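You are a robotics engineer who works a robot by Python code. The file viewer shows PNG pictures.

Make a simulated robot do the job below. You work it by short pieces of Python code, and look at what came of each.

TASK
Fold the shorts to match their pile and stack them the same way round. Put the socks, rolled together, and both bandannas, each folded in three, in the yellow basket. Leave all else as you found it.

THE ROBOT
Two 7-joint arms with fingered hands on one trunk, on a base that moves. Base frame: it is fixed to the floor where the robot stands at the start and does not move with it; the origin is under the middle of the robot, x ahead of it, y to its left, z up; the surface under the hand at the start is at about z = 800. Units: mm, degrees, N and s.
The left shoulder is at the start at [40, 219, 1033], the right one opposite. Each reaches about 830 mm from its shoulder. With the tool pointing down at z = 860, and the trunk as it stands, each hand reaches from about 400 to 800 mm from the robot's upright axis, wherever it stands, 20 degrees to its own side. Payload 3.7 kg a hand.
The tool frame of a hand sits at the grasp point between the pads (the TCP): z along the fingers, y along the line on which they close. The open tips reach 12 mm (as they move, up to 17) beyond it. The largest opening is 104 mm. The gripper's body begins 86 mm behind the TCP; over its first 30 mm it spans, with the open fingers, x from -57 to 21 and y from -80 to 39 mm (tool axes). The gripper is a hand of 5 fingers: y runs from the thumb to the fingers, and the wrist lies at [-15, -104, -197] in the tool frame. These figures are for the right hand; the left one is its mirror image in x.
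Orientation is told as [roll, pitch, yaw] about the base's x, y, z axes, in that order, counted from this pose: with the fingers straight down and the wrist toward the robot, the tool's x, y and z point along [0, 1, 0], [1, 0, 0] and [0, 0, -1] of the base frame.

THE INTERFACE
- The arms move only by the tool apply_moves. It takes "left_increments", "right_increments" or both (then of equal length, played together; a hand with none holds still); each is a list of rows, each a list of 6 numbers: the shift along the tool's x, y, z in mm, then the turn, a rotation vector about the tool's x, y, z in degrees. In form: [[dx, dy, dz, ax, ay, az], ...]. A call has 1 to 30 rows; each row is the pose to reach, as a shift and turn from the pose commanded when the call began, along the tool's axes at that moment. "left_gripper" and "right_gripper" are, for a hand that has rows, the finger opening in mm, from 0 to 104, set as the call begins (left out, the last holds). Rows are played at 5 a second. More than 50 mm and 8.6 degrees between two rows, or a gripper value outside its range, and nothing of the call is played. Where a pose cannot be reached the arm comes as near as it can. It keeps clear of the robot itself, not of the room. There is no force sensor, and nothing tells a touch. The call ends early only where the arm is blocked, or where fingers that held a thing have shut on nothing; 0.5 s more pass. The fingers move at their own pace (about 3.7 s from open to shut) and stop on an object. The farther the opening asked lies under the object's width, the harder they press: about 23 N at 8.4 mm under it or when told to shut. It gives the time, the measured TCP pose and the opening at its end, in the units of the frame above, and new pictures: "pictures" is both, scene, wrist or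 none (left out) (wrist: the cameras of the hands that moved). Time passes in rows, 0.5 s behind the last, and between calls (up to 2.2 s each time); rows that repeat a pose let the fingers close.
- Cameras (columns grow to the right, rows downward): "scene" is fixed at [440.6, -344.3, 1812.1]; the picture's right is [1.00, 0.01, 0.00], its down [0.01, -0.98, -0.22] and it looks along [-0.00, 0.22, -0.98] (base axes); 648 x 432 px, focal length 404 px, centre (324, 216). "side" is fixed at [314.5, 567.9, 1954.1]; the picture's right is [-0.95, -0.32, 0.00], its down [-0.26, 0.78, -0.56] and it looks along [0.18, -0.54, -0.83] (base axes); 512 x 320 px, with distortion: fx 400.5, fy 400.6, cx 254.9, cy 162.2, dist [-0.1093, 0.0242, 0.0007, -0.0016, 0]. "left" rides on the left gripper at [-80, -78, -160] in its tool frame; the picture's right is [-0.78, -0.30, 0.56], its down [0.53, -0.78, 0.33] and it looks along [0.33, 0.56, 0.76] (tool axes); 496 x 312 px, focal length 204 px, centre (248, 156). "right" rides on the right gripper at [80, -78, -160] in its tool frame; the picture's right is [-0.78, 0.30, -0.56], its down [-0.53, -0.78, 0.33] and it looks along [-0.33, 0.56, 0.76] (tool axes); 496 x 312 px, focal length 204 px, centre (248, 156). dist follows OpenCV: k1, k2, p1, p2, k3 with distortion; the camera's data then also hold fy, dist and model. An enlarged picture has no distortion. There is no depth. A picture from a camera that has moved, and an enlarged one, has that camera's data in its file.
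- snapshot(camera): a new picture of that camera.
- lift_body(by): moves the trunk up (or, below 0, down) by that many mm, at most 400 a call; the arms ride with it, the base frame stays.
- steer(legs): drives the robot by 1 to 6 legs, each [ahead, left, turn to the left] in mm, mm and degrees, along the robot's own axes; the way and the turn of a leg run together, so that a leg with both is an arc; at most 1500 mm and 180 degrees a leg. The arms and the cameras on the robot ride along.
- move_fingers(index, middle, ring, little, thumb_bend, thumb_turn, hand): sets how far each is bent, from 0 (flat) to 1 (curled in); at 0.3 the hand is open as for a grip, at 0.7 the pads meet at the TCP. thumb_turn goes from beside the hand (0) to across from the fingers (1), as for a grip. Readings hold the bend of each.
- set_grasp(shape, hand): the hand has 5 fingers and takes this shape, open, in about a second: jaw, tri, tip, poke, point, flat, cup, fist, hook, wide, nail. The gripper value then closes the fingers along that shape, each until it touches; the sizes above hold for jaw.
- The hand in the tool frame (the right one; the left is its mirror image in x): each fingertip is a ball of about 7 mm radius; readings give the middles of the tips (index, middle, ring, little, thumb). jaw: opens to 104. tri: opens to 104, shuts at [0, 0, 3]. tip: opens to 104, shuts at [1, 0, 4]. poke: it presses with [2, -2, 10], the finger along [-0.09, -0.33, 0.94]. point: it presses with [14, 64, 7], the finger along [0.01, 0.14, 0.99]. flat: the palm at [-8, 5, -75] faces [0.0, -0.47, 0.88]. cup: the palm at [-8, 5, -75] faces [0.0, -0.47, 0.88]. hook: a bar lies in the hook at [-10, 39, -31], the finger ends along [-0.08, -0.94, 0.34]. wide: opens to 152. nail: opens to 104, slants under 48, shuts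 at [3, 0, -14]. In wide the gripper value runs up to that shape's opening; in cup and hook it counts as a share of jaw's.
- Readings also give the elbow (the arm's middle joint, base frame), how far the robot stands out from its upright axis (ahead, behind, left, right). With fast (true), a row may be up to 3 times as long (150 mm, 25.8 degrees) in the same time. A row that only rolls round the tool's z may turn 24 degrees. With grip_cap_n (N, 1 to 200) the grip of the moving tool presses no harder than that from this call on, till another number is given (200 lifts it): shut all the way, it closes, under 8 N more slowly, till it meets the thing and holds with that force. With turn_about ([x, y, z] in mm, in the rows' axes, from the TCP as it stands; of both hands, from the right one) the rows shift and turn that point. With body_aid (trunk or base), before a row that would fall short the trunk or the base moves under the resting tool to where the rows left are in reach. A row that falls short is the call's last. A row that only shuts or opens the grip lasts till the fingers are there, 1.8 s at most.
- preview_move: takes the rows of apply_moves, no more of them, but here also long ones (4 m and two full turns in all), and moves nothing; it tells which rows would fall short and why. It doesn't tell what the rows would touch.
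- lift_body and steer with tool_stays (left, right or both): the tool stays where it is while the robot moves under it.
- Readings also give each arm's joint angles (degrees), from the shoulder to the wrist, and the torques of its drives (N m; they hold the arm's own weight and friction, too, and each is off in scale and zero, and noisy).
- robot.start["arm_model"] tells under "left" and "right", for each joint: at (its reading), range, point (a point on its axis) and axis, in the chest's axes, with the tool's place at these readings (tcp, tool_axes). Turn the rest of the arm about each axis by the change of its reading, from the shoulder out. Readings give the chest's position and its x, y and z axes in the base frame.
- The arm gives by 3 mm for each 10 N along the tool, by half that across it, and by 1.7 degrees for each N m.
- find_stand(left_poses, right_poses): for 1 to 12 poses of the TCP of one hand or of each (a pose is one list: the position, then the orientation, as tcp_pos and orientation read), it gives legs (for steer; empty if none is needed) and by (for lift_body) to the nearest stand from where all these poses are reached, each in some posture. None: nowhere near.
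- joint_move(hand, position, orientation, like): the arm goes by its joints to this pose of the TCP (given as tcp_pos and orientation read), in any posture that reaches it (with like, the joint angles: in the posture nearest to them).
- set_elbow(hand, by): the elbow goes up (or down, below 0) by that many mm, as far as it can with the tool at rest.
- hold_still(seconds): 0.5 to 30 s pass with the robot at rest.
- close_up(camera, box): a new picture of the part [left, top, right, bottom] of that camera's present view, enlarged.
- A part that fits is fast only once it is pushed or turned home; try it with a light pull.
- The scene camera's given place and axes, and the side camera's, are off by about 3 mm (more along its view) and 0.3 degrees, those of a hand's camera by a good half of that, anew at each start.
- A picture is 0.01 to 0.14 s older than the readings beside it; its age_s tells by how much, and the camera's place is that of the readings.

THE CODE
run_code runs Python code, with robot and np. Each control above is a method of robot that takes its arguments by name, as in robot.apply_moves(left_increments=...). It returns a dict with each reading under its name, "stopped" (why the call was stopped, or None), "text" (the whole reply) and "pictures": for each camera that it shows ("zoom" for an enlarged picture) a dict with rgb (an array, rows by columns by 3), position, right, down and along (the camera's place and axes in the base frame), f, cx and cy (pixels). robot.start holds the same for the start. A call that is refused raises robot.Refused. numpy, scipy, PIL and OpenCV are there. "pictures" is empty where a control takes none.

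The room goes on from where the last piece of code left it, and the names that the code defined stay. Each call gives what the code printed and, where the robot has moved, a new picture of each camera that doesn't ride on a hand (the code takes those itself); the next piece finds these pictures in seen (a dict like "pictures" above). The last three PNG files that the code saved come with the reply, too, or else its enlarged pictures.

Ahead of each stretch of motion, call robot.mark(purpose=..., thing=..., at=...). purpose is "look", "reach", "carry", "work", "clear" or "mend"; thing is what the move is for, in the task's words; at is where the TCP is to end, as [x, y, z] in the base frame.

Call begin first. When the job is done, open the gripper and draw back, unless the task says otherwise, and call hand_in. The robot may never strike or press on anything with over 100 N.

Request:
begin()

```text
The code runs in /workdir/runs/start0.
clock: 0.0
left_tcp_pos: [461.4, 151.5, 946.4]
left_orientation: [0.0, 0.0, 0.4]
left_grip_width: 103.6
left_shape: jaw
left_bend: [0.3, 0.3, 0.3, 0.3, 0.3, 0.97]
left_fingertips: [[-6.3, 57.9, 3.2], [11.4, 58.5, 3.8], [28.4, 59.6, 0.9], [43.1, 57.1, -19.2], [-0.2, -58.3, 1.9]]
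left_joint angles: [84.4, 42.8, -59.8, 120.4, 62.9, -103.3, 66.5]
left_joint torques: [12.93, 0.16, 6.62, 0.46, -0.79, 0.43, 0.18]
left_elbow: [284.1, 422.1, 1019.1]
right_tcp_pos: [546.4, -287.5, 963.9]
right_orientation: [0.0, -0.1, 0.1]
right_grip_width: 103.7
right_shape: jaw
right_bend: [0.3, 0.3, 0.3, 0.3, 0.3, 0.97]
right_fingertips: [[5.6, 57.6, 2.9], [-11.2, 58.9, 4.2], [-27.6, 58.4, -0.4], [-43.3, 56.8, -18.6], [0.2, -59.4, 2.0]]
right_joint angles: [74.8, 49.1, -42.5, 98.7, -120.7, 97.0, -146.3]
right_joint torques: [18.06, 2.18, 6.03, 0.59, -0.46, -0.43, 0.0]
right_elbow: [254.1, -450.1, 990.0]
trunk travel left (down, up): [-270.0, 202.0]
robot x, y, heading: [0.4, -0.0, 0.1]
stands out: [620.0, 410.0, 500.0, 530.0]
chest position: [1.8, -0.6, 1032.3]
chest axes: [[1.0, 0.0, -0.0018], [0.0, 1.0, 0.0004], [0.0018, -0.0004, 1.0]]
at 0 s; pictures: scene, side
```

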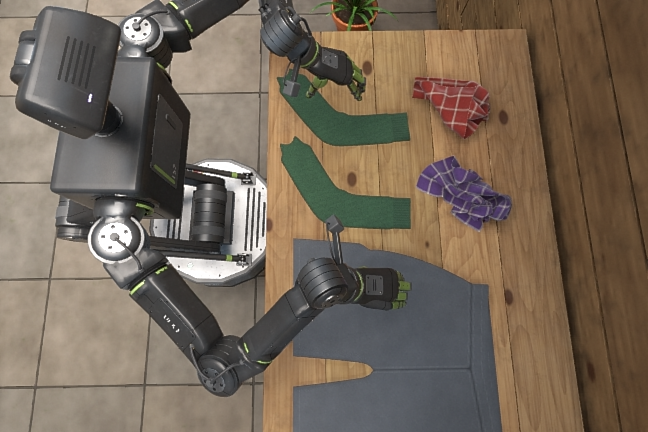

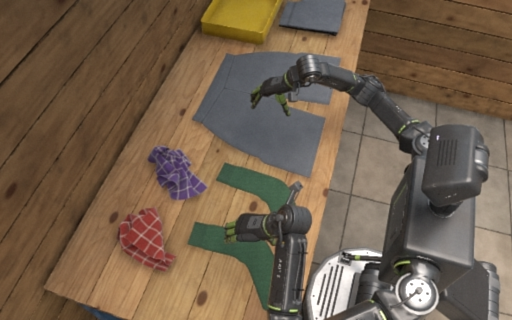

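```python
import numpy as np, cv2
from PIL import Image
print(robot.start.keys())
print(robot.start['arm_model'])
for k,v in robot.start['pictures'].items():
    print(k, {a:b for a,b in v.items() if a!='rgb'})
r=robot.close_up(camera='side',box=[190,0,380,110])
Image.fromarray(r['pictures']['zoom']['rgb']).save('a.png')
print({a:b for a,b in r['pictures']['zoom'].items() if a!='rgb'}, r['pictures']['zoom']['rgb'].shape)
r=robot.close_up(camera='scene',box=[390,55,540,245])
Image.fromarray(r['pictures']['zoom']['rgb']).save('b.png')
r=robot.close_up(camera='side',box=[265,0,365,50])
Image.fromarray(r['pictures']['zoom']['rgb']).save('c.png')
```

```text
dict_keys(['stopped', 'text', 'clock', 'left_tcp_pos', 'left_orientation', 'left_grip_width', 'left_shape', 'left_bend', 'left_fingertips', 'left_joint angles', 'left_joint torques', 'left_elbow', 'right_tcp_pos', 'right_orientation', 'right_grip_width', 'right_shape', 'right_bend', 'right_fingertips', 'right_joint angles', 'right_joint torques', 'right_elbow', 'trunk travel left (down, up)', 'robot x, y, heading', 'stands out', 'chest position', 'chest axes', 'pictures', 'arm_model'])
{'left': {'at': [84.42, 42.82, -59.78, 120.42, 62.86, -103.32, 66.49], 'range': [[-66.0, 170.0], [-23.0, 147.0], [-147.0, 147.0], [2.0, 144.0], [-164.0, 164.0], [-115.0, 115.0], [-172.0, 172.0]], 'point': [[38.2, 151.1, 0.6], [38.2, 219.6, 0.6], [107.7, 284.3, -6.1], [282.5, 422.5, -12.9], [317.9, 344.4, 29.8], [353.0, 167.1, 113.3], [386.2, 167.2, 69.5]], 'axis': [[0.0, -1.0, 0.0004], [0.0955, 0.0004, 0.9954], [-0.7302, -0.6796, 0.0703], [0.258, -0.3696, -0.8926], [-0.1759, 0.8905, -0.4196], [-0.7277, -0.4047, -0.5538], [-0.6046, -0.0029, 0.7966]], 'slides': [False, False, False, False, False, False, False], 'tcp': [458.2, 152.5, -83.6],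 'tool_axes': [[-0.0069, 1.0, -0.0016], [1.0, 0.0069, 0.0035], [0.0035, -0.0015, -1.0]]}, 'right': {'at': [74.76, 49.09, -42.52, 98.71, -120.69, 97.03, -146.32], 'range': [[-66.0, 170.0], [-23.0, 147.0], [-147.0, 147.0], [2.0, 144.0], [-164.0, 164.0], [-115.0, 115.0], [-172.0, 172.0]], 'point': [[38.2, -150.2, 0.7], [38.2, -218.7, 0.8], [98.3, -290.6, -15.5], [252.4, -449.6, -41.8], [321.5, -411.4, 12.5], [437.4, -301.5, 131.4], [470.7, -301.5, 87.6]], 'axis': [[0.0, -1.0, 0.0004], [-0.2612, -0.0004, -0.9653], [0.6321, -0.7559, -0.1707], [-0.3612, -0.4823, 0.7981], [0.5819, 0.5522, 0.597], [-0.4422, 0.831, -0.3376], [0.6062, -0.0005, -0.7953]], 'slides': [False, False, False, False, False, False, False], 'tcp': [542.9, -286.7, -65.3], 'tool_axes': [[-0.0014, 1.0, -0.0017], [1.0, 0.0014, 0.0055], [0.0055, -0.0017, -1.0]]}}
scene {'position': array([ 440.6, -344.3, 1812.1]), 'right': array([0.9999, 0.0114, 0.    ]), 'down': array([ 0.0111, -0.9753, -0.2207]), 'along': array([-0.0025,  0.2207, -0.9753]), 'f': 404.4, 'cx': 324.0, 'cy': 216.0, 'age_s': 0.036}
right {'position': array([ 468. , -208.5, 1124.8]), 'right': array([ 0.2964, -0.7746,  0.5588]), 'down': array([-0.7759, -0.5364, -0.3321]), 'along': array([ 0.557 , -0.3351, -0.76  ]), 'f': 203.5, 'cx': 248.0, 'cy': 156.0, 'age_s': 0.041}
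left {'position': array([ 384.3,   70.6, 1106.8]), 'right': array([-0.2917, -0.7791, -0.555 ]), 'down': array([-0.7807,  0.5291, -0.3324]), 'along': array([ 0.5527,  0.3362, -0.7626]), 'f': 203.5, 'cx': 248.0, 'cy': 156.0, 'age_s': 0.031}
side {'position': array([ 314.5,  567.9, 1954.1]), 'right': array([-0.9475, -0.3197,  0.    ]), 'down': array([-0.2639,  0.782 , -0.5647]), 'along': array([ 0.1805, -0.5351, -0.8253]), 'f': 400.5, 'cx': 254.9, 'cy': 162.2, 'fy': 400.6, 'dist': array([-0.1093,  0.0242,  0.0007, -0.0016,  0.    ]), 'model': 'radial', 'age_s': 0.039}
{'position': array([ 314.5,  567.9, 1954.1]), 'right': array([-0.9475, -0.3197,  0.    ]), 'down': array([-0.2639,  0.782 , -0.5647]), 'along': array([ 0.1805, -0.5351, -0.8253]), 'f': 1049.8, 'cx': 173.3, 'cy': 447.7, 'age_s': 0.039} (320, 512, 3)
at 0 s; pictures: a.png, b.png, c.png
```

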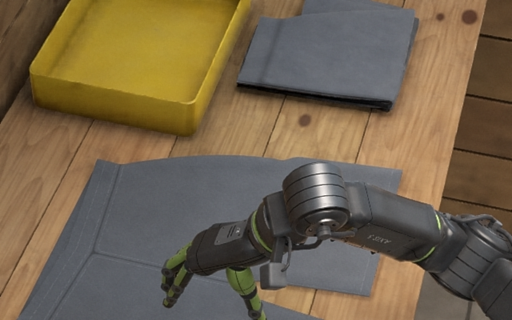

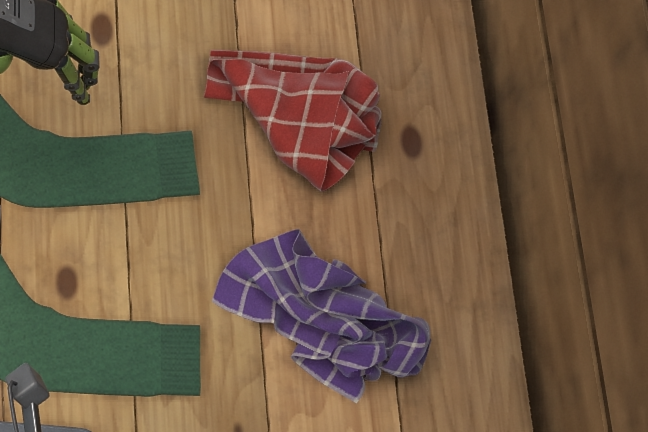

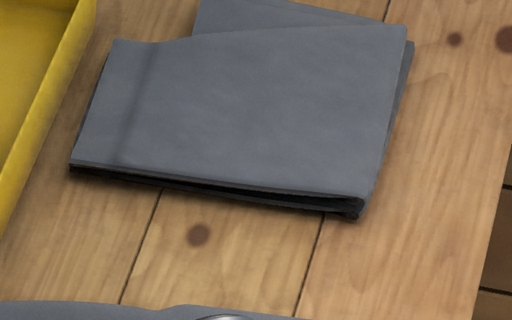

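```python
from scipy.spatial.transform import Rotation as Rot
from PIL import ImageDraw
def proj(c,P):
    P=np.asarray(P,float); d=P-np.array(c['position'])
    x=d@np.array(c['right']); y=d@np.array(c['down']); z=d@np.array(c['along'])
    x=x/z;y=y/z
    if 'dist' in c and c['dist'] is not None:
        k1,k2,p1,p2,k3=c['dist']; r2=x*x+y*y
        rad=1+k1*r2+k2*r2*r2+k3*r2**3
        x,y=x*rad+2*p1*x*y+p2*(r2+2*x*x), y*rad+p1*(r2+2*y*y)+2*p2*x*y
    return np.stack([c['f']*x+c['cx'], c.get('fy',c['f'])*y+c['cy']],-1), z
def ray(c,u,v):
    x=(u-c['cx'])/c['f']; y=(v-c['cy'])/c.get('fy',c['f'])
    if 'dist' in c and c['dist'] is not None:
        p=cv2.undistortPoints(np.array([[[x,y]]],float),np.eye(3),np.array(c['dist']))[0,0]; x,y=p
    d=np.array(c['along'])+x*np.array(c['right'])+y*np.array(c['down'])
    return np.array(c['position'],float), d/np.linalg.norm(d)
def hit(c,u,v,z=800):
    o,d=ray(c,u,v); return o+d*(z-o[2])/d[2]
def tri(*obs):
    A=np.zeros((3,3));b=np.zeros(3)
    for c,u,v in obs:
        o,d=ray(c,u,v); M=np.eye(3)-np.outer(d,d); A+=M;b+=M@o
    P=np.linalg.solve(A,b)
    return P,[float(np.linalg.norm(np.cross(P-ray(c,u,v)[0],ray(c,u,v)[1]))) for c,u,v in obs]
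def ortho(c,x0,x1,y0,y1,s=1.0,z=800,grid=50,name=None,gain=1.0):
    # picture: x to the right, y up
    W=int((x1-x0)*s);H=int((y1-y0)*s)
    X,Y=np.meshgrid(x0+(np.arange(W)+.5)/s, y1-(np.arange(H)+.5)/s)
    uv,zz=proj(c,np.stack([X,Y,np.full_like(X,z)],-1))
    uv[zz<=0]=-10
    im=cv2.remap(np.ascontiguousarray(c['rgb']),(uv[...,0]-.5).astype(np.float32),(uv[...,1]-.5).astype(np.float32),cv2.INTER_CUBIC)
    im=np.clip(im*gain,0,255).astype(np.uint8)
    I=Image.fromarray(im)
    if grid:
        D=ImageDraw.Draw(I,'RGBA')
        for x in np.arange(np.ceil(x0/grid)*grid,x1,grid):
            D.line([((x-x0)*s,0),((x-x0)*s,H)],fill=(255,255,255,60)); D.text(((x-x0)*s+2,1),str(int(x)),fill=(255,255,0,255))
        for y in np.arange(np.ceil(y0/grid)*grid,y1,grid):
            D.line([(0,(y1-y)*s),(W,(y1-y)*s)],fill=(255,255,255,60)); D.text((1,(y1-y)*s+1),str(int(y)),fill=(0,255,255,255))
    if name: I.save(name)
    return I
S0=robot.start['pictures']
ortho(S0['scene'],250,1100,-750,450,0.9,name='a.png')
ortho(S0['side'],250,1100,-1450,450,0.6,grid=100,name='b.png')
I=Image.new('RGB',(992,624)); I.paste(Image.fromarray(S0['left']['rgb']),(0,0));I.paste(Image.fromarray(S0['right']['rgb']),(496,0)); I.crop((0,0,992,312)).save('c.png')
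```

```text
at 0 s; pictures: a.png, b.png, c.png
```

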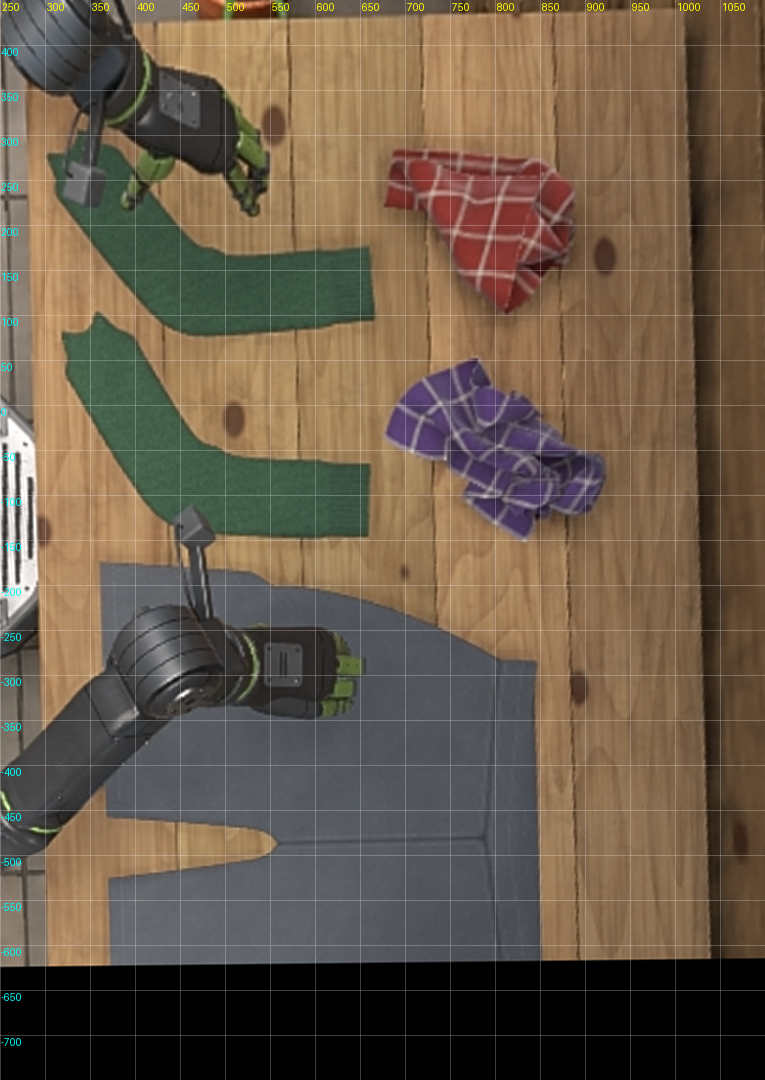

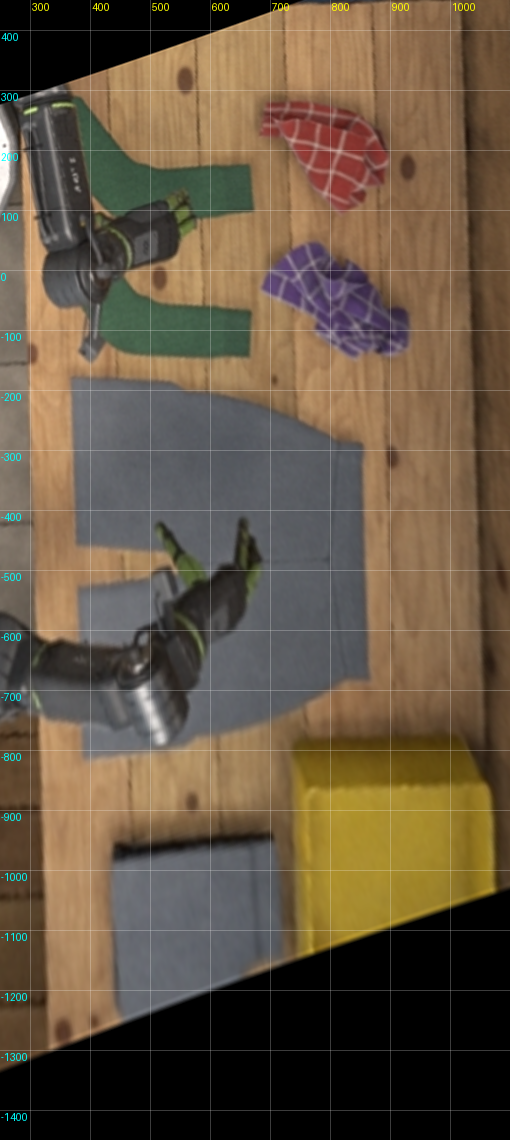

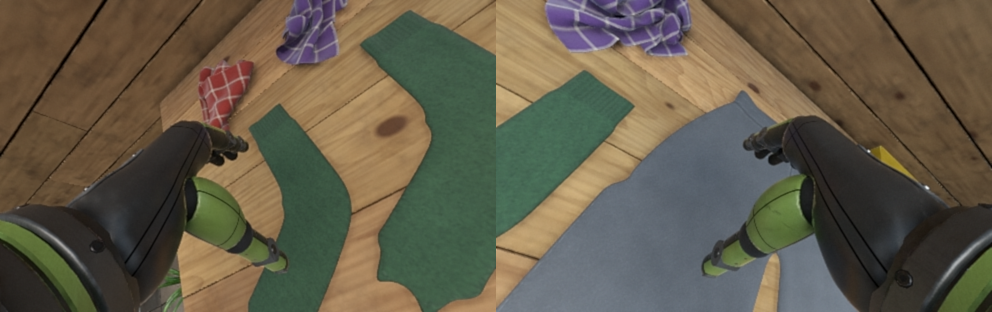

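```python
def zoom(cam,box,name=None,gain=1.0,gamma=1.0,up=2):
    r=robot.close_up(camera=cam,box=box); c=r['pictures']['zoom']
    if name:
        im=(np.clip((c['rgb']/255.)**gamma*gain,0,1)*255).astype(np.uint8)
        I=Image.fromarray(im); I.resize((int(I.width*up),int(I.height*up)),Image.LANCZOS).save(name)
    return c
zp=zoom('side',[272,0,352,45],'a.png',gamma=0.6)
zp2=zoom('side',[315,10,355,40],'b.png',gamma=0.5)
zp3=zoom('side',[272,5,312,35],'c.png',gamma=0.5)
for c in (zp,zp2,zp3): print({a:b for a,b in c.items() if a in('f','cx','cy')})
```

```text
{'f': 2487.5, 'cx': -107.9, 'cy': 1044.9}
{'f': 3991.8, 'cx': -560.1, 'cy': 1554.9}
{'f': 4046.5, 'cx': -126.8, 'cy': 1620.9}
at 0 s; pictures: a.png, b.png, c.png
```

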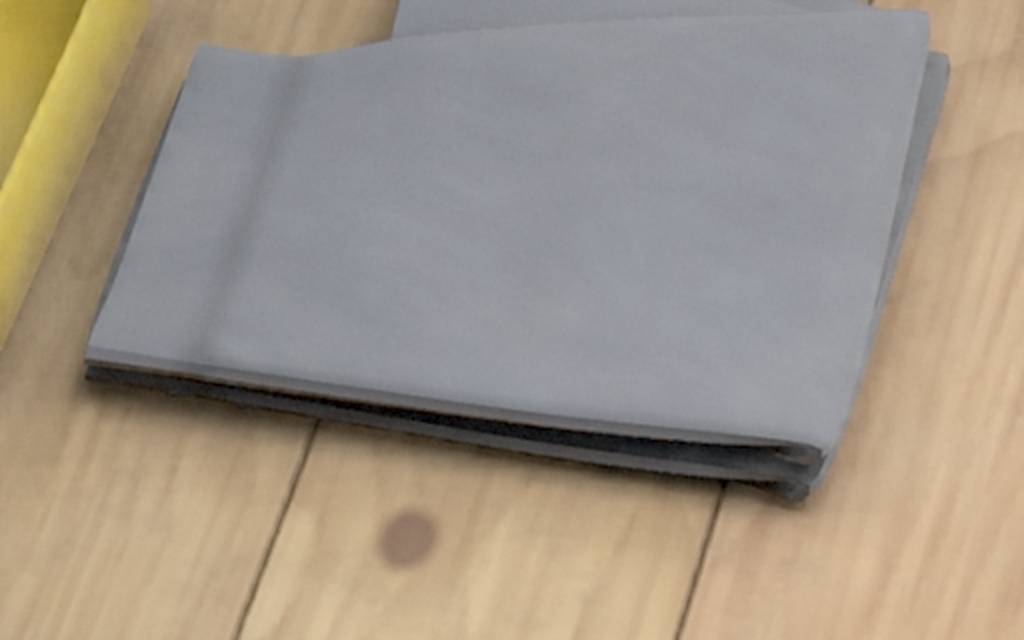

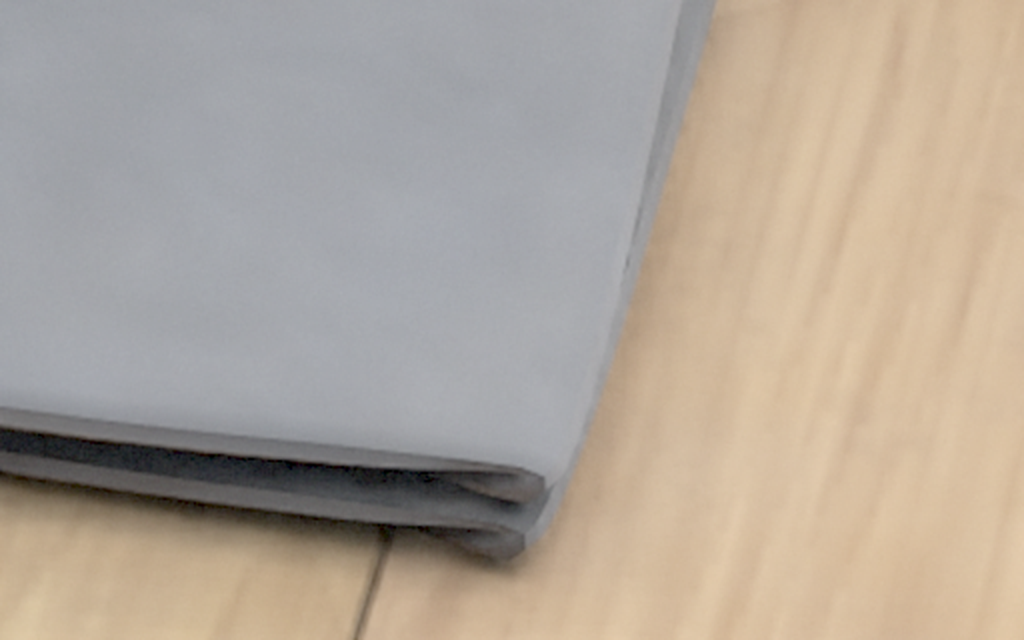

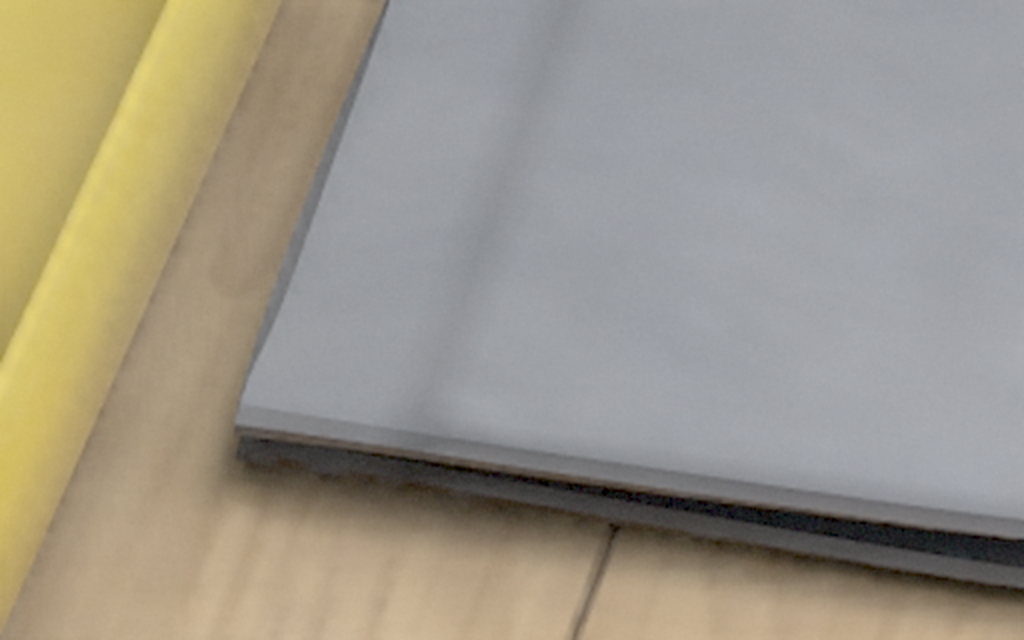

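```python
import time
sd=S0['side']; sc=S0['scene']
print('wall floor', hit(sd,370,95,0),hit(sd,510,121,0))
print('base edge', hit(sc,268,215,300),hit(sc,215,158,300),hit(sc,215,285,300))
z1=zoom('side',[190,0,380,70])
ortho(z1,380,1080,-1350,-750,1.3,z=825,name='a.png',gain=1.3)
zoom('scene',[0,100,300,330],'b.png',gamma=0.7,up=1.5)
zoom('side',[290,110,512,320],'c.png',gamma=0.7,up=1.8)
```

```text
wall floor [  178.47764503 -1472.0492056      0.        ] [ -772.8993733 -1564.3855471     0.       ]
base edge [221.88690721  -0.6439674  300.        ] [  2.18296289 228.56961998 300.        ] [  37.38452533 -267.84305319  300.        ]
at 0 s; pictures: a.png, b.png, c.png
```

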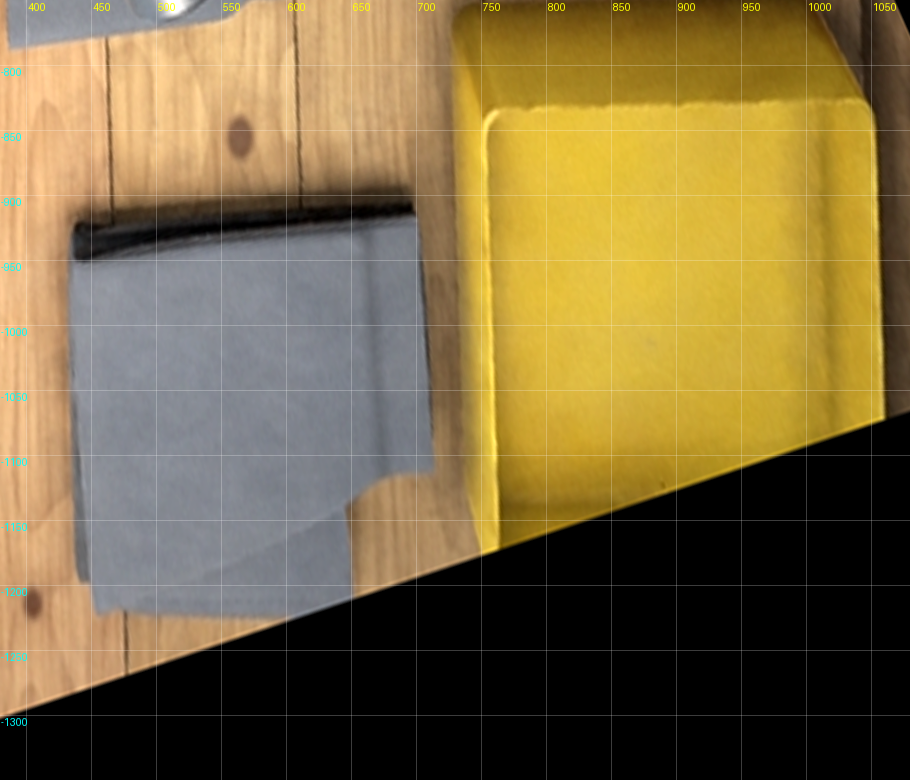

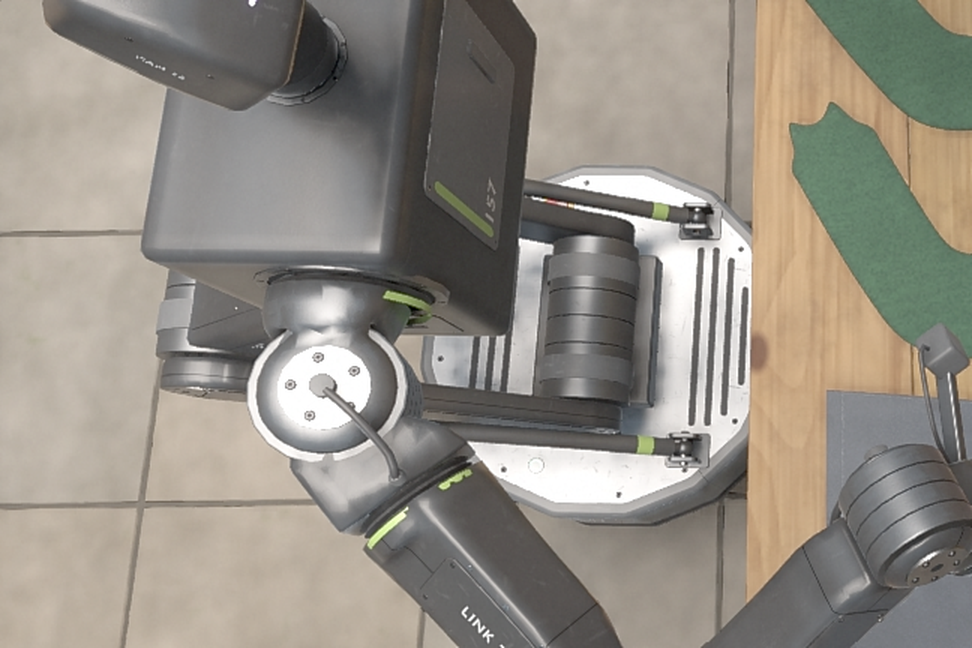

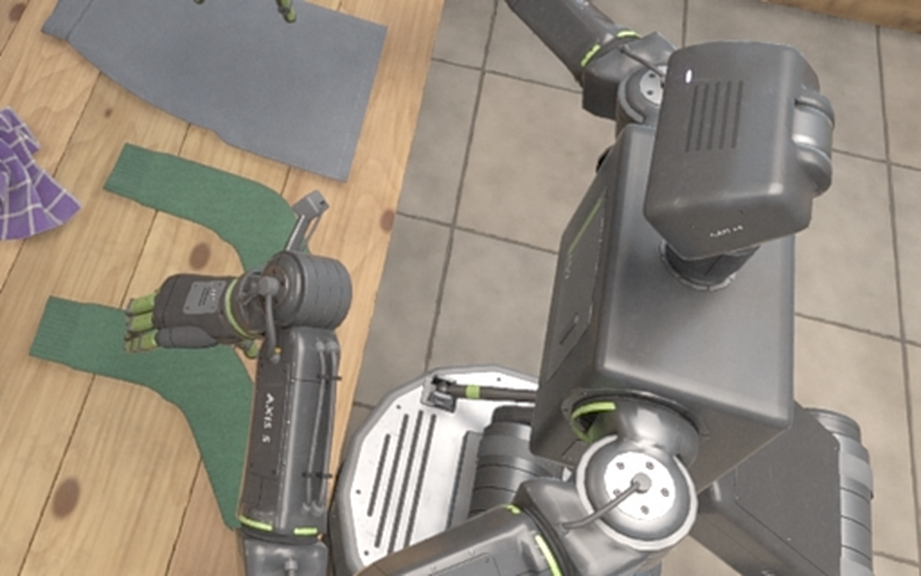

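```python
zoom('side',[30,260,190,320],'a.png',gamma=0.7,up=1.8)
zoom('scene',[240,0,460,70],'b.png',gamma=0.7,up=1.5)
zoom('side',[280,0,420,320],'c.png',gamma=0.7,up=2)
print(hit(sc,437,10,0))
```

```text
[1010.23141667 1169.22016336    0.        ]
at 0 s; pictures: a.png, b.png, c.png
```

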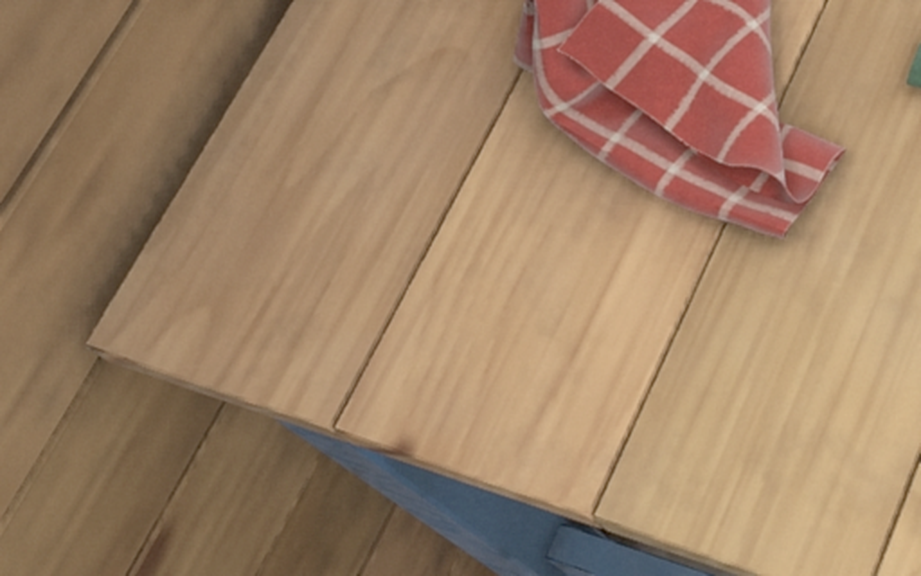

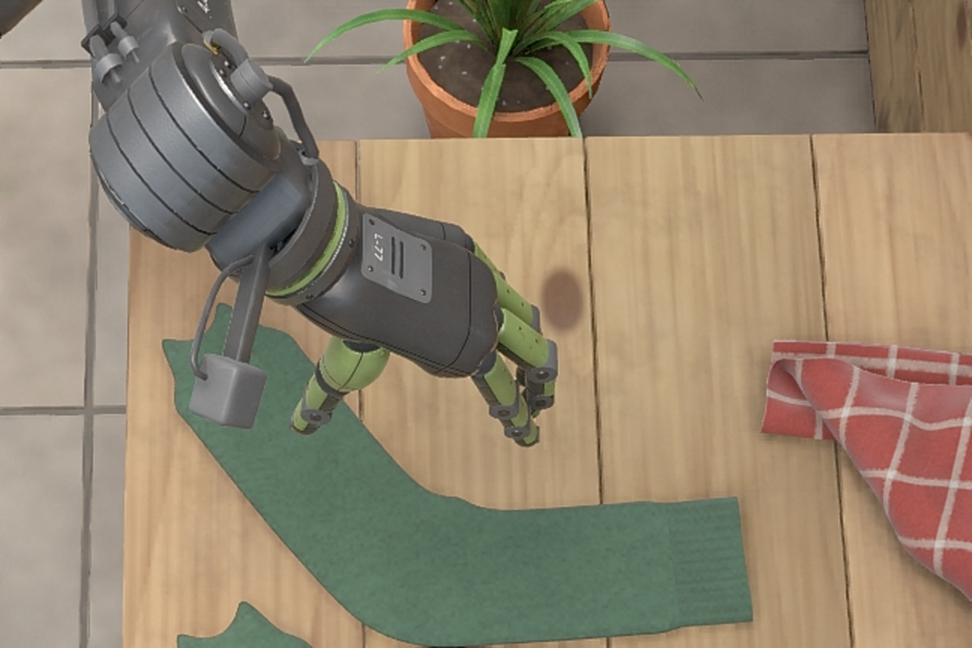

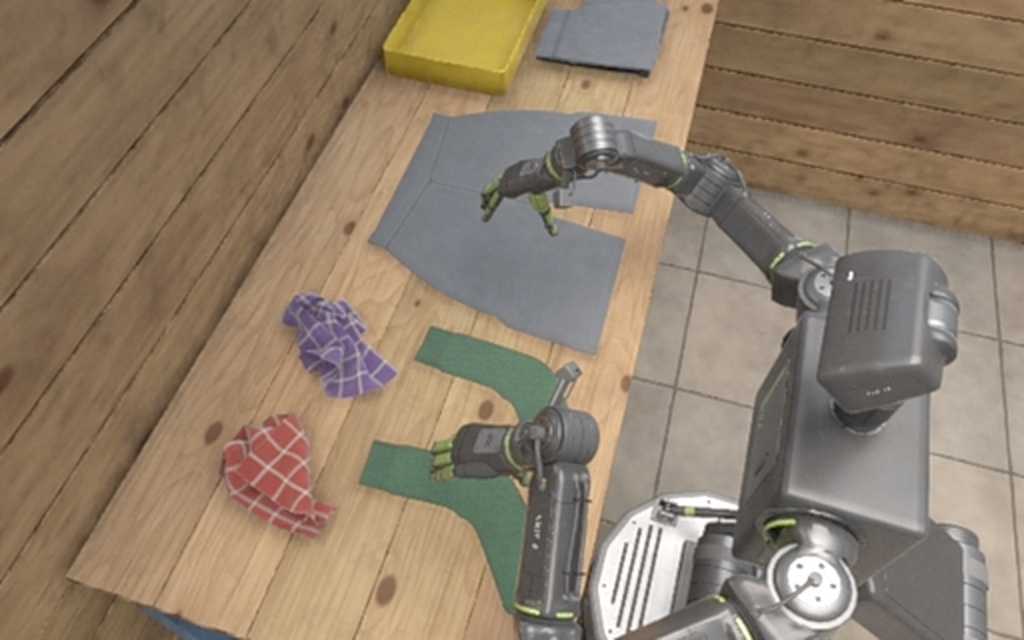

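```python
from scipy.optimize import least_squares
AM=robot.start['arm_model']
R0=np.array([[0,1,0],[1,0,0],[0,0,-1.]]).T
def R_of(o): return Rot.from_euler('xyz',o,degrees=True).as_matrix()@R0
def o_of(R): return Rot.from_matrix(R@R0.T).as_euler('xyz',degrees=True)
def Rz(a): return Rot.from_euler('z',a,degrees=True).as_matrix()
def Rax(ax,a):
    ax=np.array(ax,float); return Rot.from_rotvec(ax/np.linalg.norm(ax)*np.radians(a)).as_matrix()
def rod(a,t):
    K=np.array([[0,-a[2],a[1]],[a[2],0,-a[0]],[-a[1],a[0],0]]); return np.eye(3)+np.sin(t)*K+(1-np.cos(t))*K@K
MD={h:dict(at=np.array(m['at']),rng=np.array(m['range']),p=np.array(m['point']),a=np.array(m['axis'])/np.linalg.norm(m['axis'],axis=1)[:,None],tcp=np.array(m['tcp']),R=np.array(m['tool_axes']).T) for h,m in AM.items()}
def fk(h,q):
    m=MD[h]; R=np.eye(3); t=np.zeros(3); pts=[]; axs=[]
    for i in range(7):
        pts.append(R@m['p'][i]+t); axs.append(R@m['a'][i])
        Ri=rod(m['a'][i],np.radians(q[i]-m['at'][i])); t=R@(m['p'][i]-Ri@m['p'][i])+t; R=R@Ri
    return R@m['tcp']+t, R@m['R'], np.array(pts), np.array(axs)
def ik(h,P,R,q0,base=(0,0,0),cz=1032.3,it=60,pull=0.0):
    B=Rz(base[2]); c=np.array([base[0],base[1],cz])
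    Pl=B.T@(np.array(P)-c); Rl=B.T@R; q=np.array(q0,float); m=MD[h]; mid=m['rng'].mean(1); half=(m['rng'][:,1]-m['rng'][:,0])/2
    for k in range(it):
        p,Rr,pts,axs=fk(h,q)
        e=np.r_[Pl-p,200*Rot.from_matrix(Rl@Rr.T).as_rotvec()]
        J=np.r_[np.cross(axs,p-pts).T,200*axs.T]
        w=np.clip(1-(np.abs(q-mid)/half)**12,0.02,1)
        Jp=(J*w).T@np.linalg.inv((J*w)@J.T+100*np.eye(6))
        dq=Jp@e+(np.eye(7)-Jp@J)@(-pull*((q-mid)/half)**5)
        dq*=min(1,0.25/np.abs(dq).max())
        q=np.clip(q+np.degrees(dq),m['rng'][:,0]+2,m['rng'][:,1]-2)
        if np.abs(dq).max()<2e-4: break
    p,Rr,pts,axs=fk(h,q)
    err=np.linalg.norm(np.r_[Pl-p,200*Rot.from_matrix(Rl@Rr.T).as_rotvec()])
    return q,err,(pts@B.T+c)
st=robot.start
for h in ('left','right'):
    q=st[h+'_joint angles']; p,R,pts,_=fk(h,q)
    print(h,p,np.linalg.norm(pts[3]-pts[1]),np.linalg.norm(pts[5]-pts[3]),R.T@(pts[5]-p))
za=zoom('scene',[280,225,510,432]); ortho(za,330,900,-640,-140,1.7,name='a.png',gain=1.3)
zb=zoom('side',[180,40,350,185]); ortho(zb,330,900,-850,-140,1.3,name='b.png',gain=1.3)
# table height from knots seen by both cameras
k1=zoom('scene',[490,278,530,318],'c.png',up=1)
```

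```text
left [458.10091837 152.27923552 -83.9028173 ] 317.8571220356482 293.4720572015097 [  15.01083394 -104.41010175 -197.29010621]
right [ 543.07605538 -286.79692849  -64.77921582] 317.8226068382711 293.5248707641436 [ -14.98666626 -104.43886229 -197.25509581]
at 0 s; pictures: a.png, b.png, c.png
```

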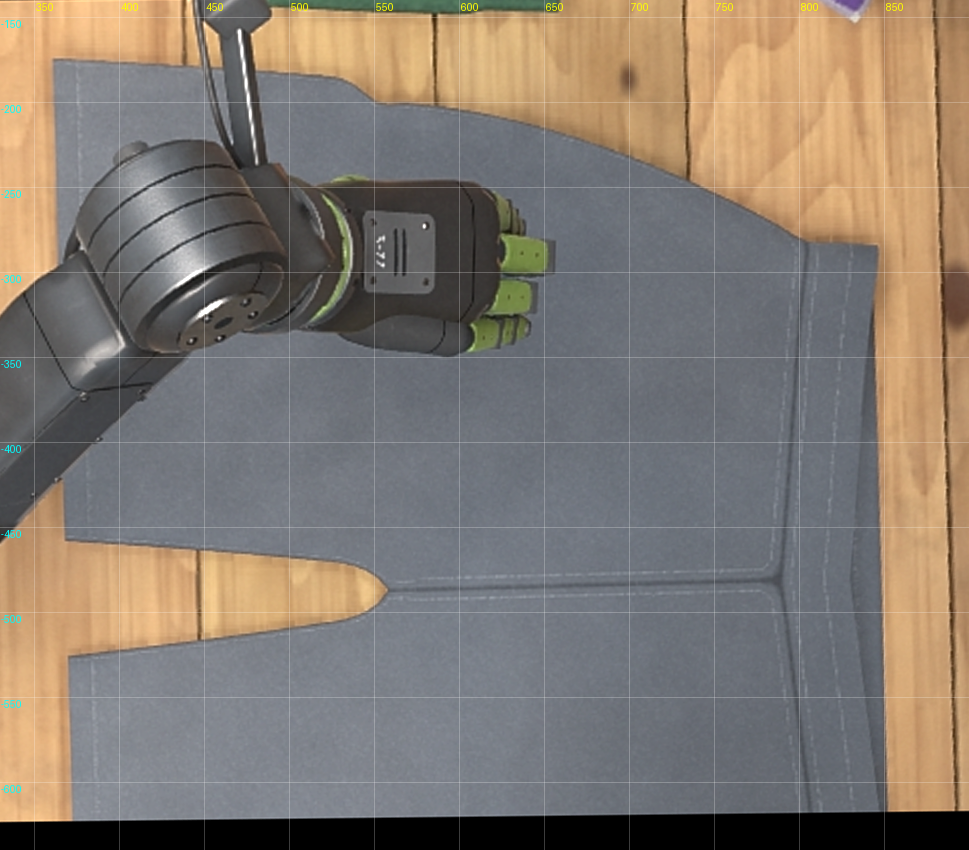

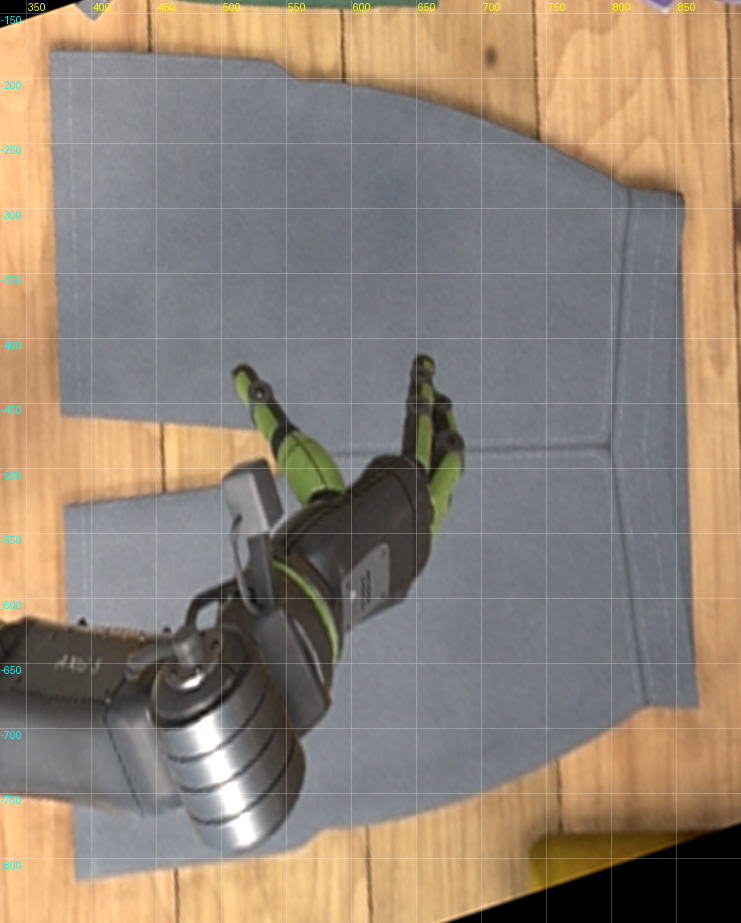

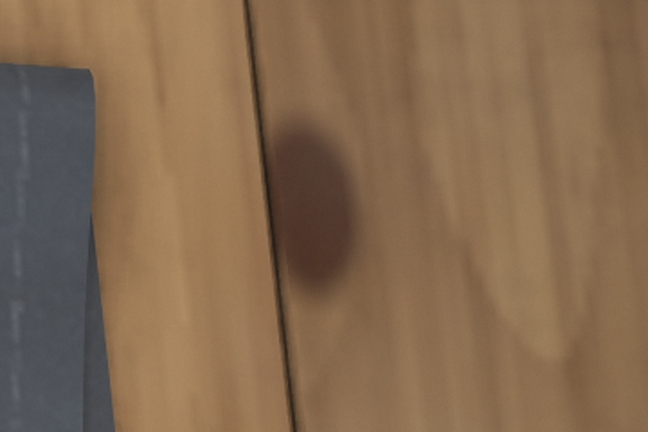

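```python
def mosaic(cam,x0,x1,y0,y1,s=1.0,z=800,nx=2,ny=2,grid=50,name=None,gain=1.0,full=None):
    # sharp ortho picture put together from enlarged pictures
    base=robot.snapshot(camera=cam)['pictures'][cam] if full is None else full
    H,W=base['rgb'].shape[:2]
    out=np.array(ortho(base,x0,x1,y0,y1,s,z,grid=0,gain=gain))
    xs=np.linspace(x0,x1,nx+1); ys=np.linspace(y0,y1,ny+1); zs=[]
    for i in range(nx):
        for j in range(ny):
            P=np.array([[xs[i+a],ys[j+b],z] for a in(0,1) for b in (0,1)])
            uv,d=proj(base,P)
            if (d<=0).any(): continue
            l,t=np.maximum(uv.min(0)-3,0); r,b=np.minimum(uv.max(0)+3,[W,H])
            if r-l<8 or b-t<8: continue
            c=zoom(cam,[float(l),float(t),float(r),float(b)]); zs.append(c)
            o=np.array(ortho(c,x0,x1,y0,y1,s,z,grid=0,gain=gain))
            m=dict(c); m['rgb']=np.full_like(c['rgb'],255); m['rgb'][:2]=0;m['rgb'][-2:]=0;m['rgb'][:,:2]=0;m['rgb'][:,-2:]=0
            mk=np.array(ortho(m,x0,x1,y0,y1,s,z,grid=0))[...,0]>250
            out[mk]=o[mk]
    I=Image.fromarray(out); raw=out.copy()
    if grid: I=addgrid(I,x0,x1,y0,y1,s,grid)
    if name: I.save(name)
    return raw
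def addgrid(I,x0,x1,y0,y1,s,grid=50):
    I=I.copy(); D=ImageDraw.Draw(I,'RGBA'); W,H=I.size
    for x in np.arange(np.ceil(x0/grid)*grid,x1,grid):
        D.line([((x-x0)*s,0),((x-x0)*s,H)],fill=(255,255,255,60)); D.text(((x-x0)*s+2,1),str(int(x)),fill=(255,255,0,255))
    for y in np.arange(np.ceil(y0/grid)*grid,y1,grid):
        D.line([(0,(y1-y)*s),(W,(y1-y)*s)],fill=(255,255,255,60)); D.text((1,(y1-y)*s+1),str(int(y)),fill=(0,255,255,255))
    return I
O={}
for cam in ('scene','side','left','right'):
    O[cam]=mosaic(cam,280,950,-520,350,1.0,full=S0[cam],nx=2,ny=3)
I=Image.new('RGB',(1340,870))
for i,cam in enumerate(('left','right')): I.paste(addgrid(Image.fromarray(O[cam]),280,950,-520,350,1),(670*i,0))
I.save('a.png')
for i,cam in enumerate(('scene','side')): I.paste(addgrid(Image.fromarray(O[cam]),280,950,-520,350,1),(670*i,0))
I.save('b.png')
```

```text
at 0 s; pictures: a.png, b.png
```

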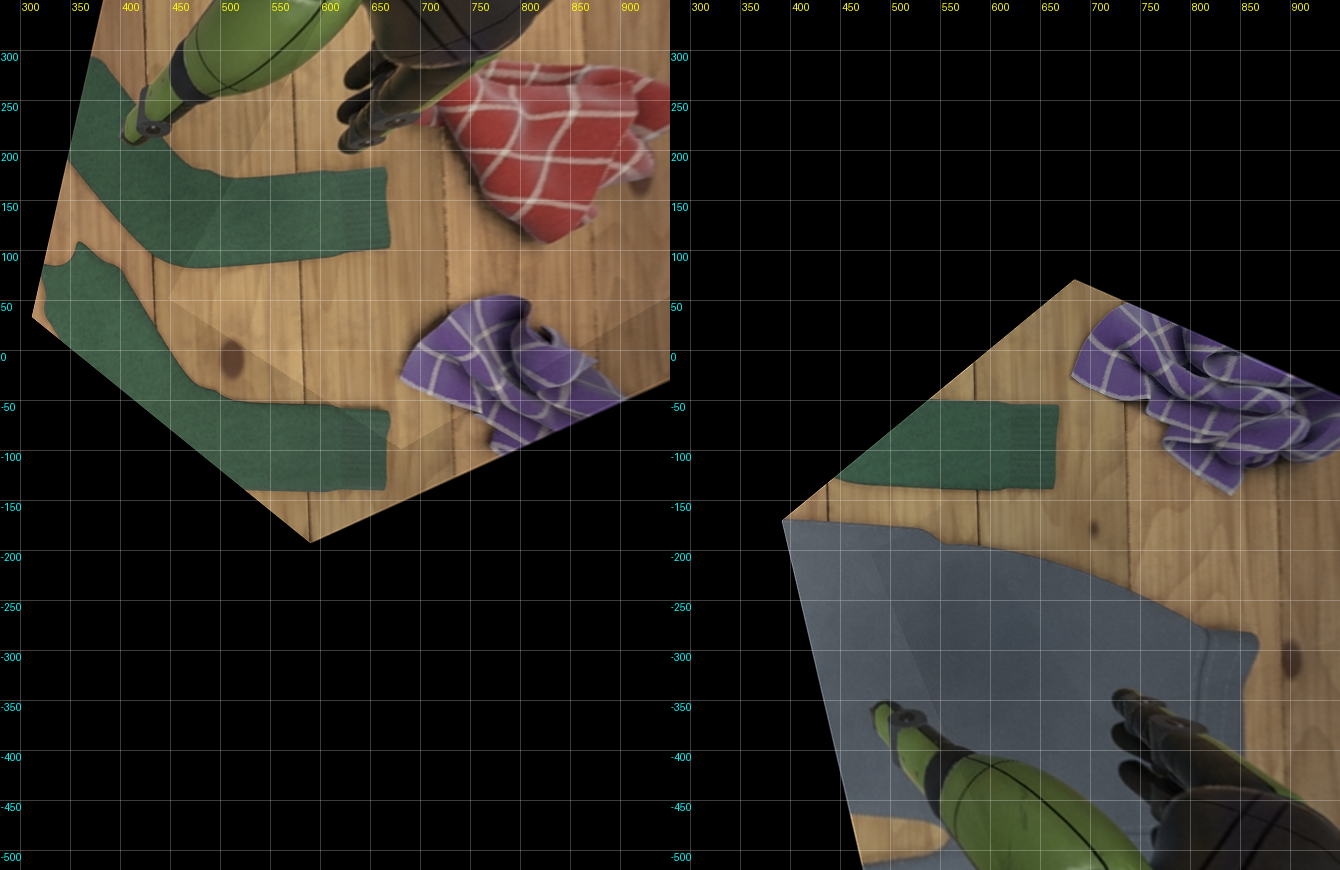

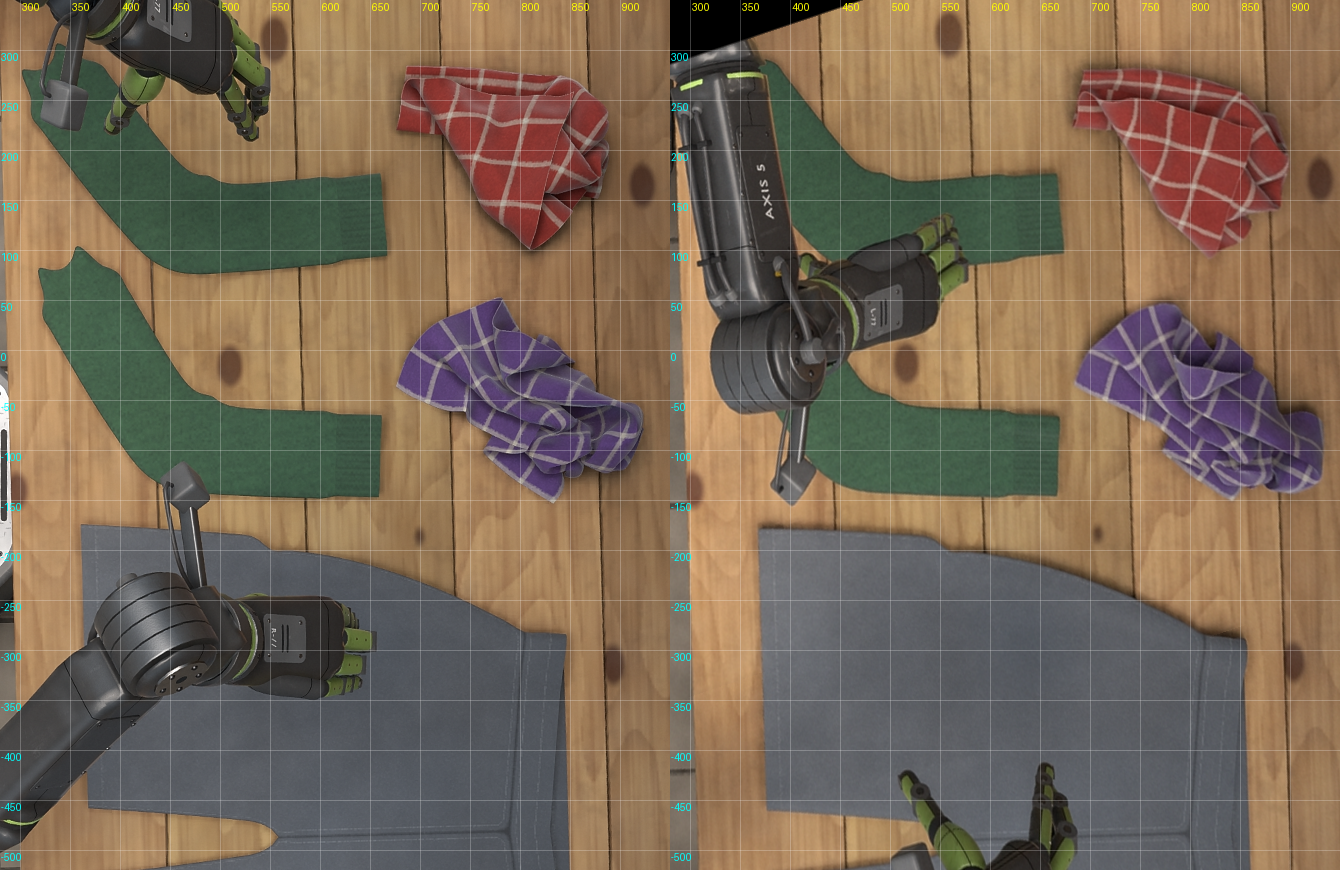

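```python
def segd(a,b,c,d):
    t=np.linspace(0,1,12)[:,None]; A=a+(b-a)*t; B=c+(d-c)*t
    return np.linalg.norm(A[:,None]-B[None],axis=2).min()
def caps(h,P,R,pts):
    sx=1 if h=='right' else -1
    cam=P+R@np.array([80*sx,-78,-160.]); palm=P+R@np.array([-15*sx,0,-75.])
    return [(pts[1],pts[3],58),(pts[3],pts[5],48),(pts[5],palm,48),(palm,P,30),(cam,cam,22)]
def trunk_d(cp,base,cz=1032.3):
    B=Rz(base[2]); c=np.array([base[0],base[1],cz]); best=1e9
    for a,b,r in cp[1:]:
        X=(a+(b-a)*np.linspace(0,1,10)[:,None]-c)@B
        d=np.maximum(np.abs(X-np.array([0,0,-80]))-np.array([105,150,180]),0)
        best=min(best,np.linalg.norm(d,axis=1).min()-r)
    return best
def check(path,base,qL,qR,cz=1032.3,verbose=False):
    # path: list of (PL,RL,PR,RR)
    worst=dict(err=0,arm=1e9,trunk=1e9,low=1e9,lim=1e9,ymin=1e9)
    for k,(PL,RL,PR,RR) in enumerate(path):
        b=base[k] if isinstance(base,list) else base
        qL,eL,pL=ik('left',PL,RL,qL,b,cz,pull=0.05,it=40); qR,eR,pR=ik('right',PR,RR,qR,b,cz,pull=0.05,it=40)
        cL=caps('left',np.array(PL),RL,pL); cR=caps('right',np.array(PR),RR,pR)
        arm=min(segd(a,b_,c,d)-r-s for a,b_,r in cL for c,d,s in cR)
        tr=min(trunk_d(cL,b,cz),trunk_d(cR,b,cz))
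        lim=min(np.min(np.minimum(q-MD[h]['rng'][:,0],MD[h]['rng'][:,1]-q)) for h,q in(('left',qL),('right',qR)))
        low=min(pL[3][2],pR[3][2],pL[5][2],pR[5][2])
        if verbose: print(k,'err %.0f %.0f arm %.0f trunk %.0f'%(eL,eR,arm,tr),qL.round(0),qR.round(0),pL[3].round(0),pR[3].round(0))
        worst=dict(err=max(worst['err'],eL,eR),arm=min(worst['arm'],arm),trunk=min(worst['trunk'],tr),low=min(worst['low'],low),lim=min(worst['lim'],lim),ymin=min(worst['ymin'],pR[3][1]))
    return {k:int(v) for k,v in worst.items()},qL,qR
qL0=np.array(st['left_joint angles']);qR0=np.array(st['right_joint angles'])
X=[1,0,0];Y=[0,1,0];Z=[0,0,1]
def foldpath(yl,yr,lean,tl,tr,ts):
    out=[]
    for t in ts:
        c=np.cos(np.pi*t); s=np.sin(np.pi*t)
        PL=np.array([828,-474+172*c,812+130*s]); PR=np.array([395,-486+292*c,812+190*s])
        out.append((PL,Rax(X,tl*t)@Rax(Y,-lean*min(1,t*2))@R_of([0,0,yl]),PR,Rax(X,tr*t)@R_of([0,0,yr])))
    return out
t0=time.time()
for bx in (0,100):
  for hd in (-15,-30,-45):
    for by in (-150,-300,-450,-600):
        a=check(foldpath(-60,75,20,45,35,[0,0.001,0.25]),(bx,by,hd),qL0,qR0)[0]
        b=check(foldpath(-60,75,20,45,35,[0.6,0.8,1]),(bx,by,hd),qL0,qR0)[0]
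        print(bx,by,hd,'start',list(a.values())[:5],'end',list(b.values())[:5])
print(time.time()-t0)
```

```text
0 -150 -15 start [114, 65, 185, 918, 2] end [384, 197, 169, 859, 2]
0 -300 -15 start [72, 17, 147, 989, 2] end [382, 152, 170, 883, 2]
0 -450 -15 start [86, -61, 137, 999, 2] end [272, 124, 191, 836, 2]
0 -600 -15 start [338, -88, 170, 996, 2] end [214, 36, 137, 785, 2]
0 -150 -30 start [139, 71, 179, 945, 2] end [393, 187, 182, 882, 2]
0 -300 -30 start [93, -9, 112, 986, 2] end [365, 164, 199, 893, 2]
0 -450 -30 start [223, -62, 110, 995, 2] end [328, 127, 190, 902, 2]
0 -600 -30 start [426, -78, 170, 985, 2] end [244, 81, 139, 824, 2]
0 -150 -45 start [185, 43, 153, 956, 2] end [427, 187, 205, 859, 2]
0 -300 -45 start [181, 15, 96, 977, 2] end [384, 165, 194, 888, 2]
0 -450 -45 start [1012, -3, 109, 980, 2] end [367, 153, 176, 893, 2]
0 -600 -45 start [500, -89, 159, 912, 2] end [295, 79, 143, 885, 2]
100 -150 -15 start [48, 96, 89, 869, 2] end [410, 197, 171, 814, 2]
100 -300 -15 start [0, 38, 50, 996, 5] end [397, 170, 172, 841, 2]
100 -450 -15 start [47, -26, 39, 986, 2] end [254, 164, 126, 789, 2]
100 -600 -15 start [779, -4, 114, 985, 2] end [185, 129, 85, 741, 2]
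100 -150 -30 start [84, 112, 93, 892, 2] end [407, 197, 171, 844, 2]
100 -300 -30 start [28, 51, 18, 968, 2] end [389, 182, 192, 864, 2]
100 -450 -30 start [161, -29, 12, 976, 2] end [269, 197, 161, 820, 2]
100 -600 -30 start [386, -92, 121, 932, 2] end [203, 108, 86, 765, 2]
100 -150 -45 start [122, 118, 82, 914, 2] end [418, 197, 193, 868, 2]
100 -300 -45 start [68, 18, 3, 970, 2] end [393, 197, 189, 881, 2]
100 -450 -45 start [247, -45, 32, 979, 2] end [307, 184, 162, 874, 2]
100 -600 -45 start [472, -92, -36, 762, 2] end [230, 66, 72, 797, 2]
2.657562732696533
at 0 s; pictures: none, as the robot has not moved
```

```python
for args in [dict(left_poses=[[828,-300,812,0,0,-60]],right_poses=[[395,-195,812,0,0,75]]),
             dict(left_poses=[[828,-300,812,0,0,0],[830,-650,815,0,0,0]]),
             dict(right_poses=[[900,-950,860,0,0,0]]),
             dict(right_poses=[[960,-300,820,0,0,0]]),
             dict(right_poses=[[1000,-300,820,0,0,60]])]:
    try:
        r=robot.find_stand(**args); print(r if r is None else r['text'])
    except Exception as e: print('ERR',e)
```

```text
legs: [[225.0, -150.0, 0.0], [0.0, 0.0, -30.0]]
by: 100.0
legs: [[300.0, -600.0, 0.0]]
by: 100.0
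legs: [[300.0, -600.0, 0.0]]
by: 100.0
legs: [[300.0, 0.0, 0.0], [0.0, 0.0, 15.0]]
by: 100.0
legs: [[300.0, -150.0, 0.0], [0.0, 0.0, 15.0]]
by: 100.0
at 0 s; pictures: scene, side
```

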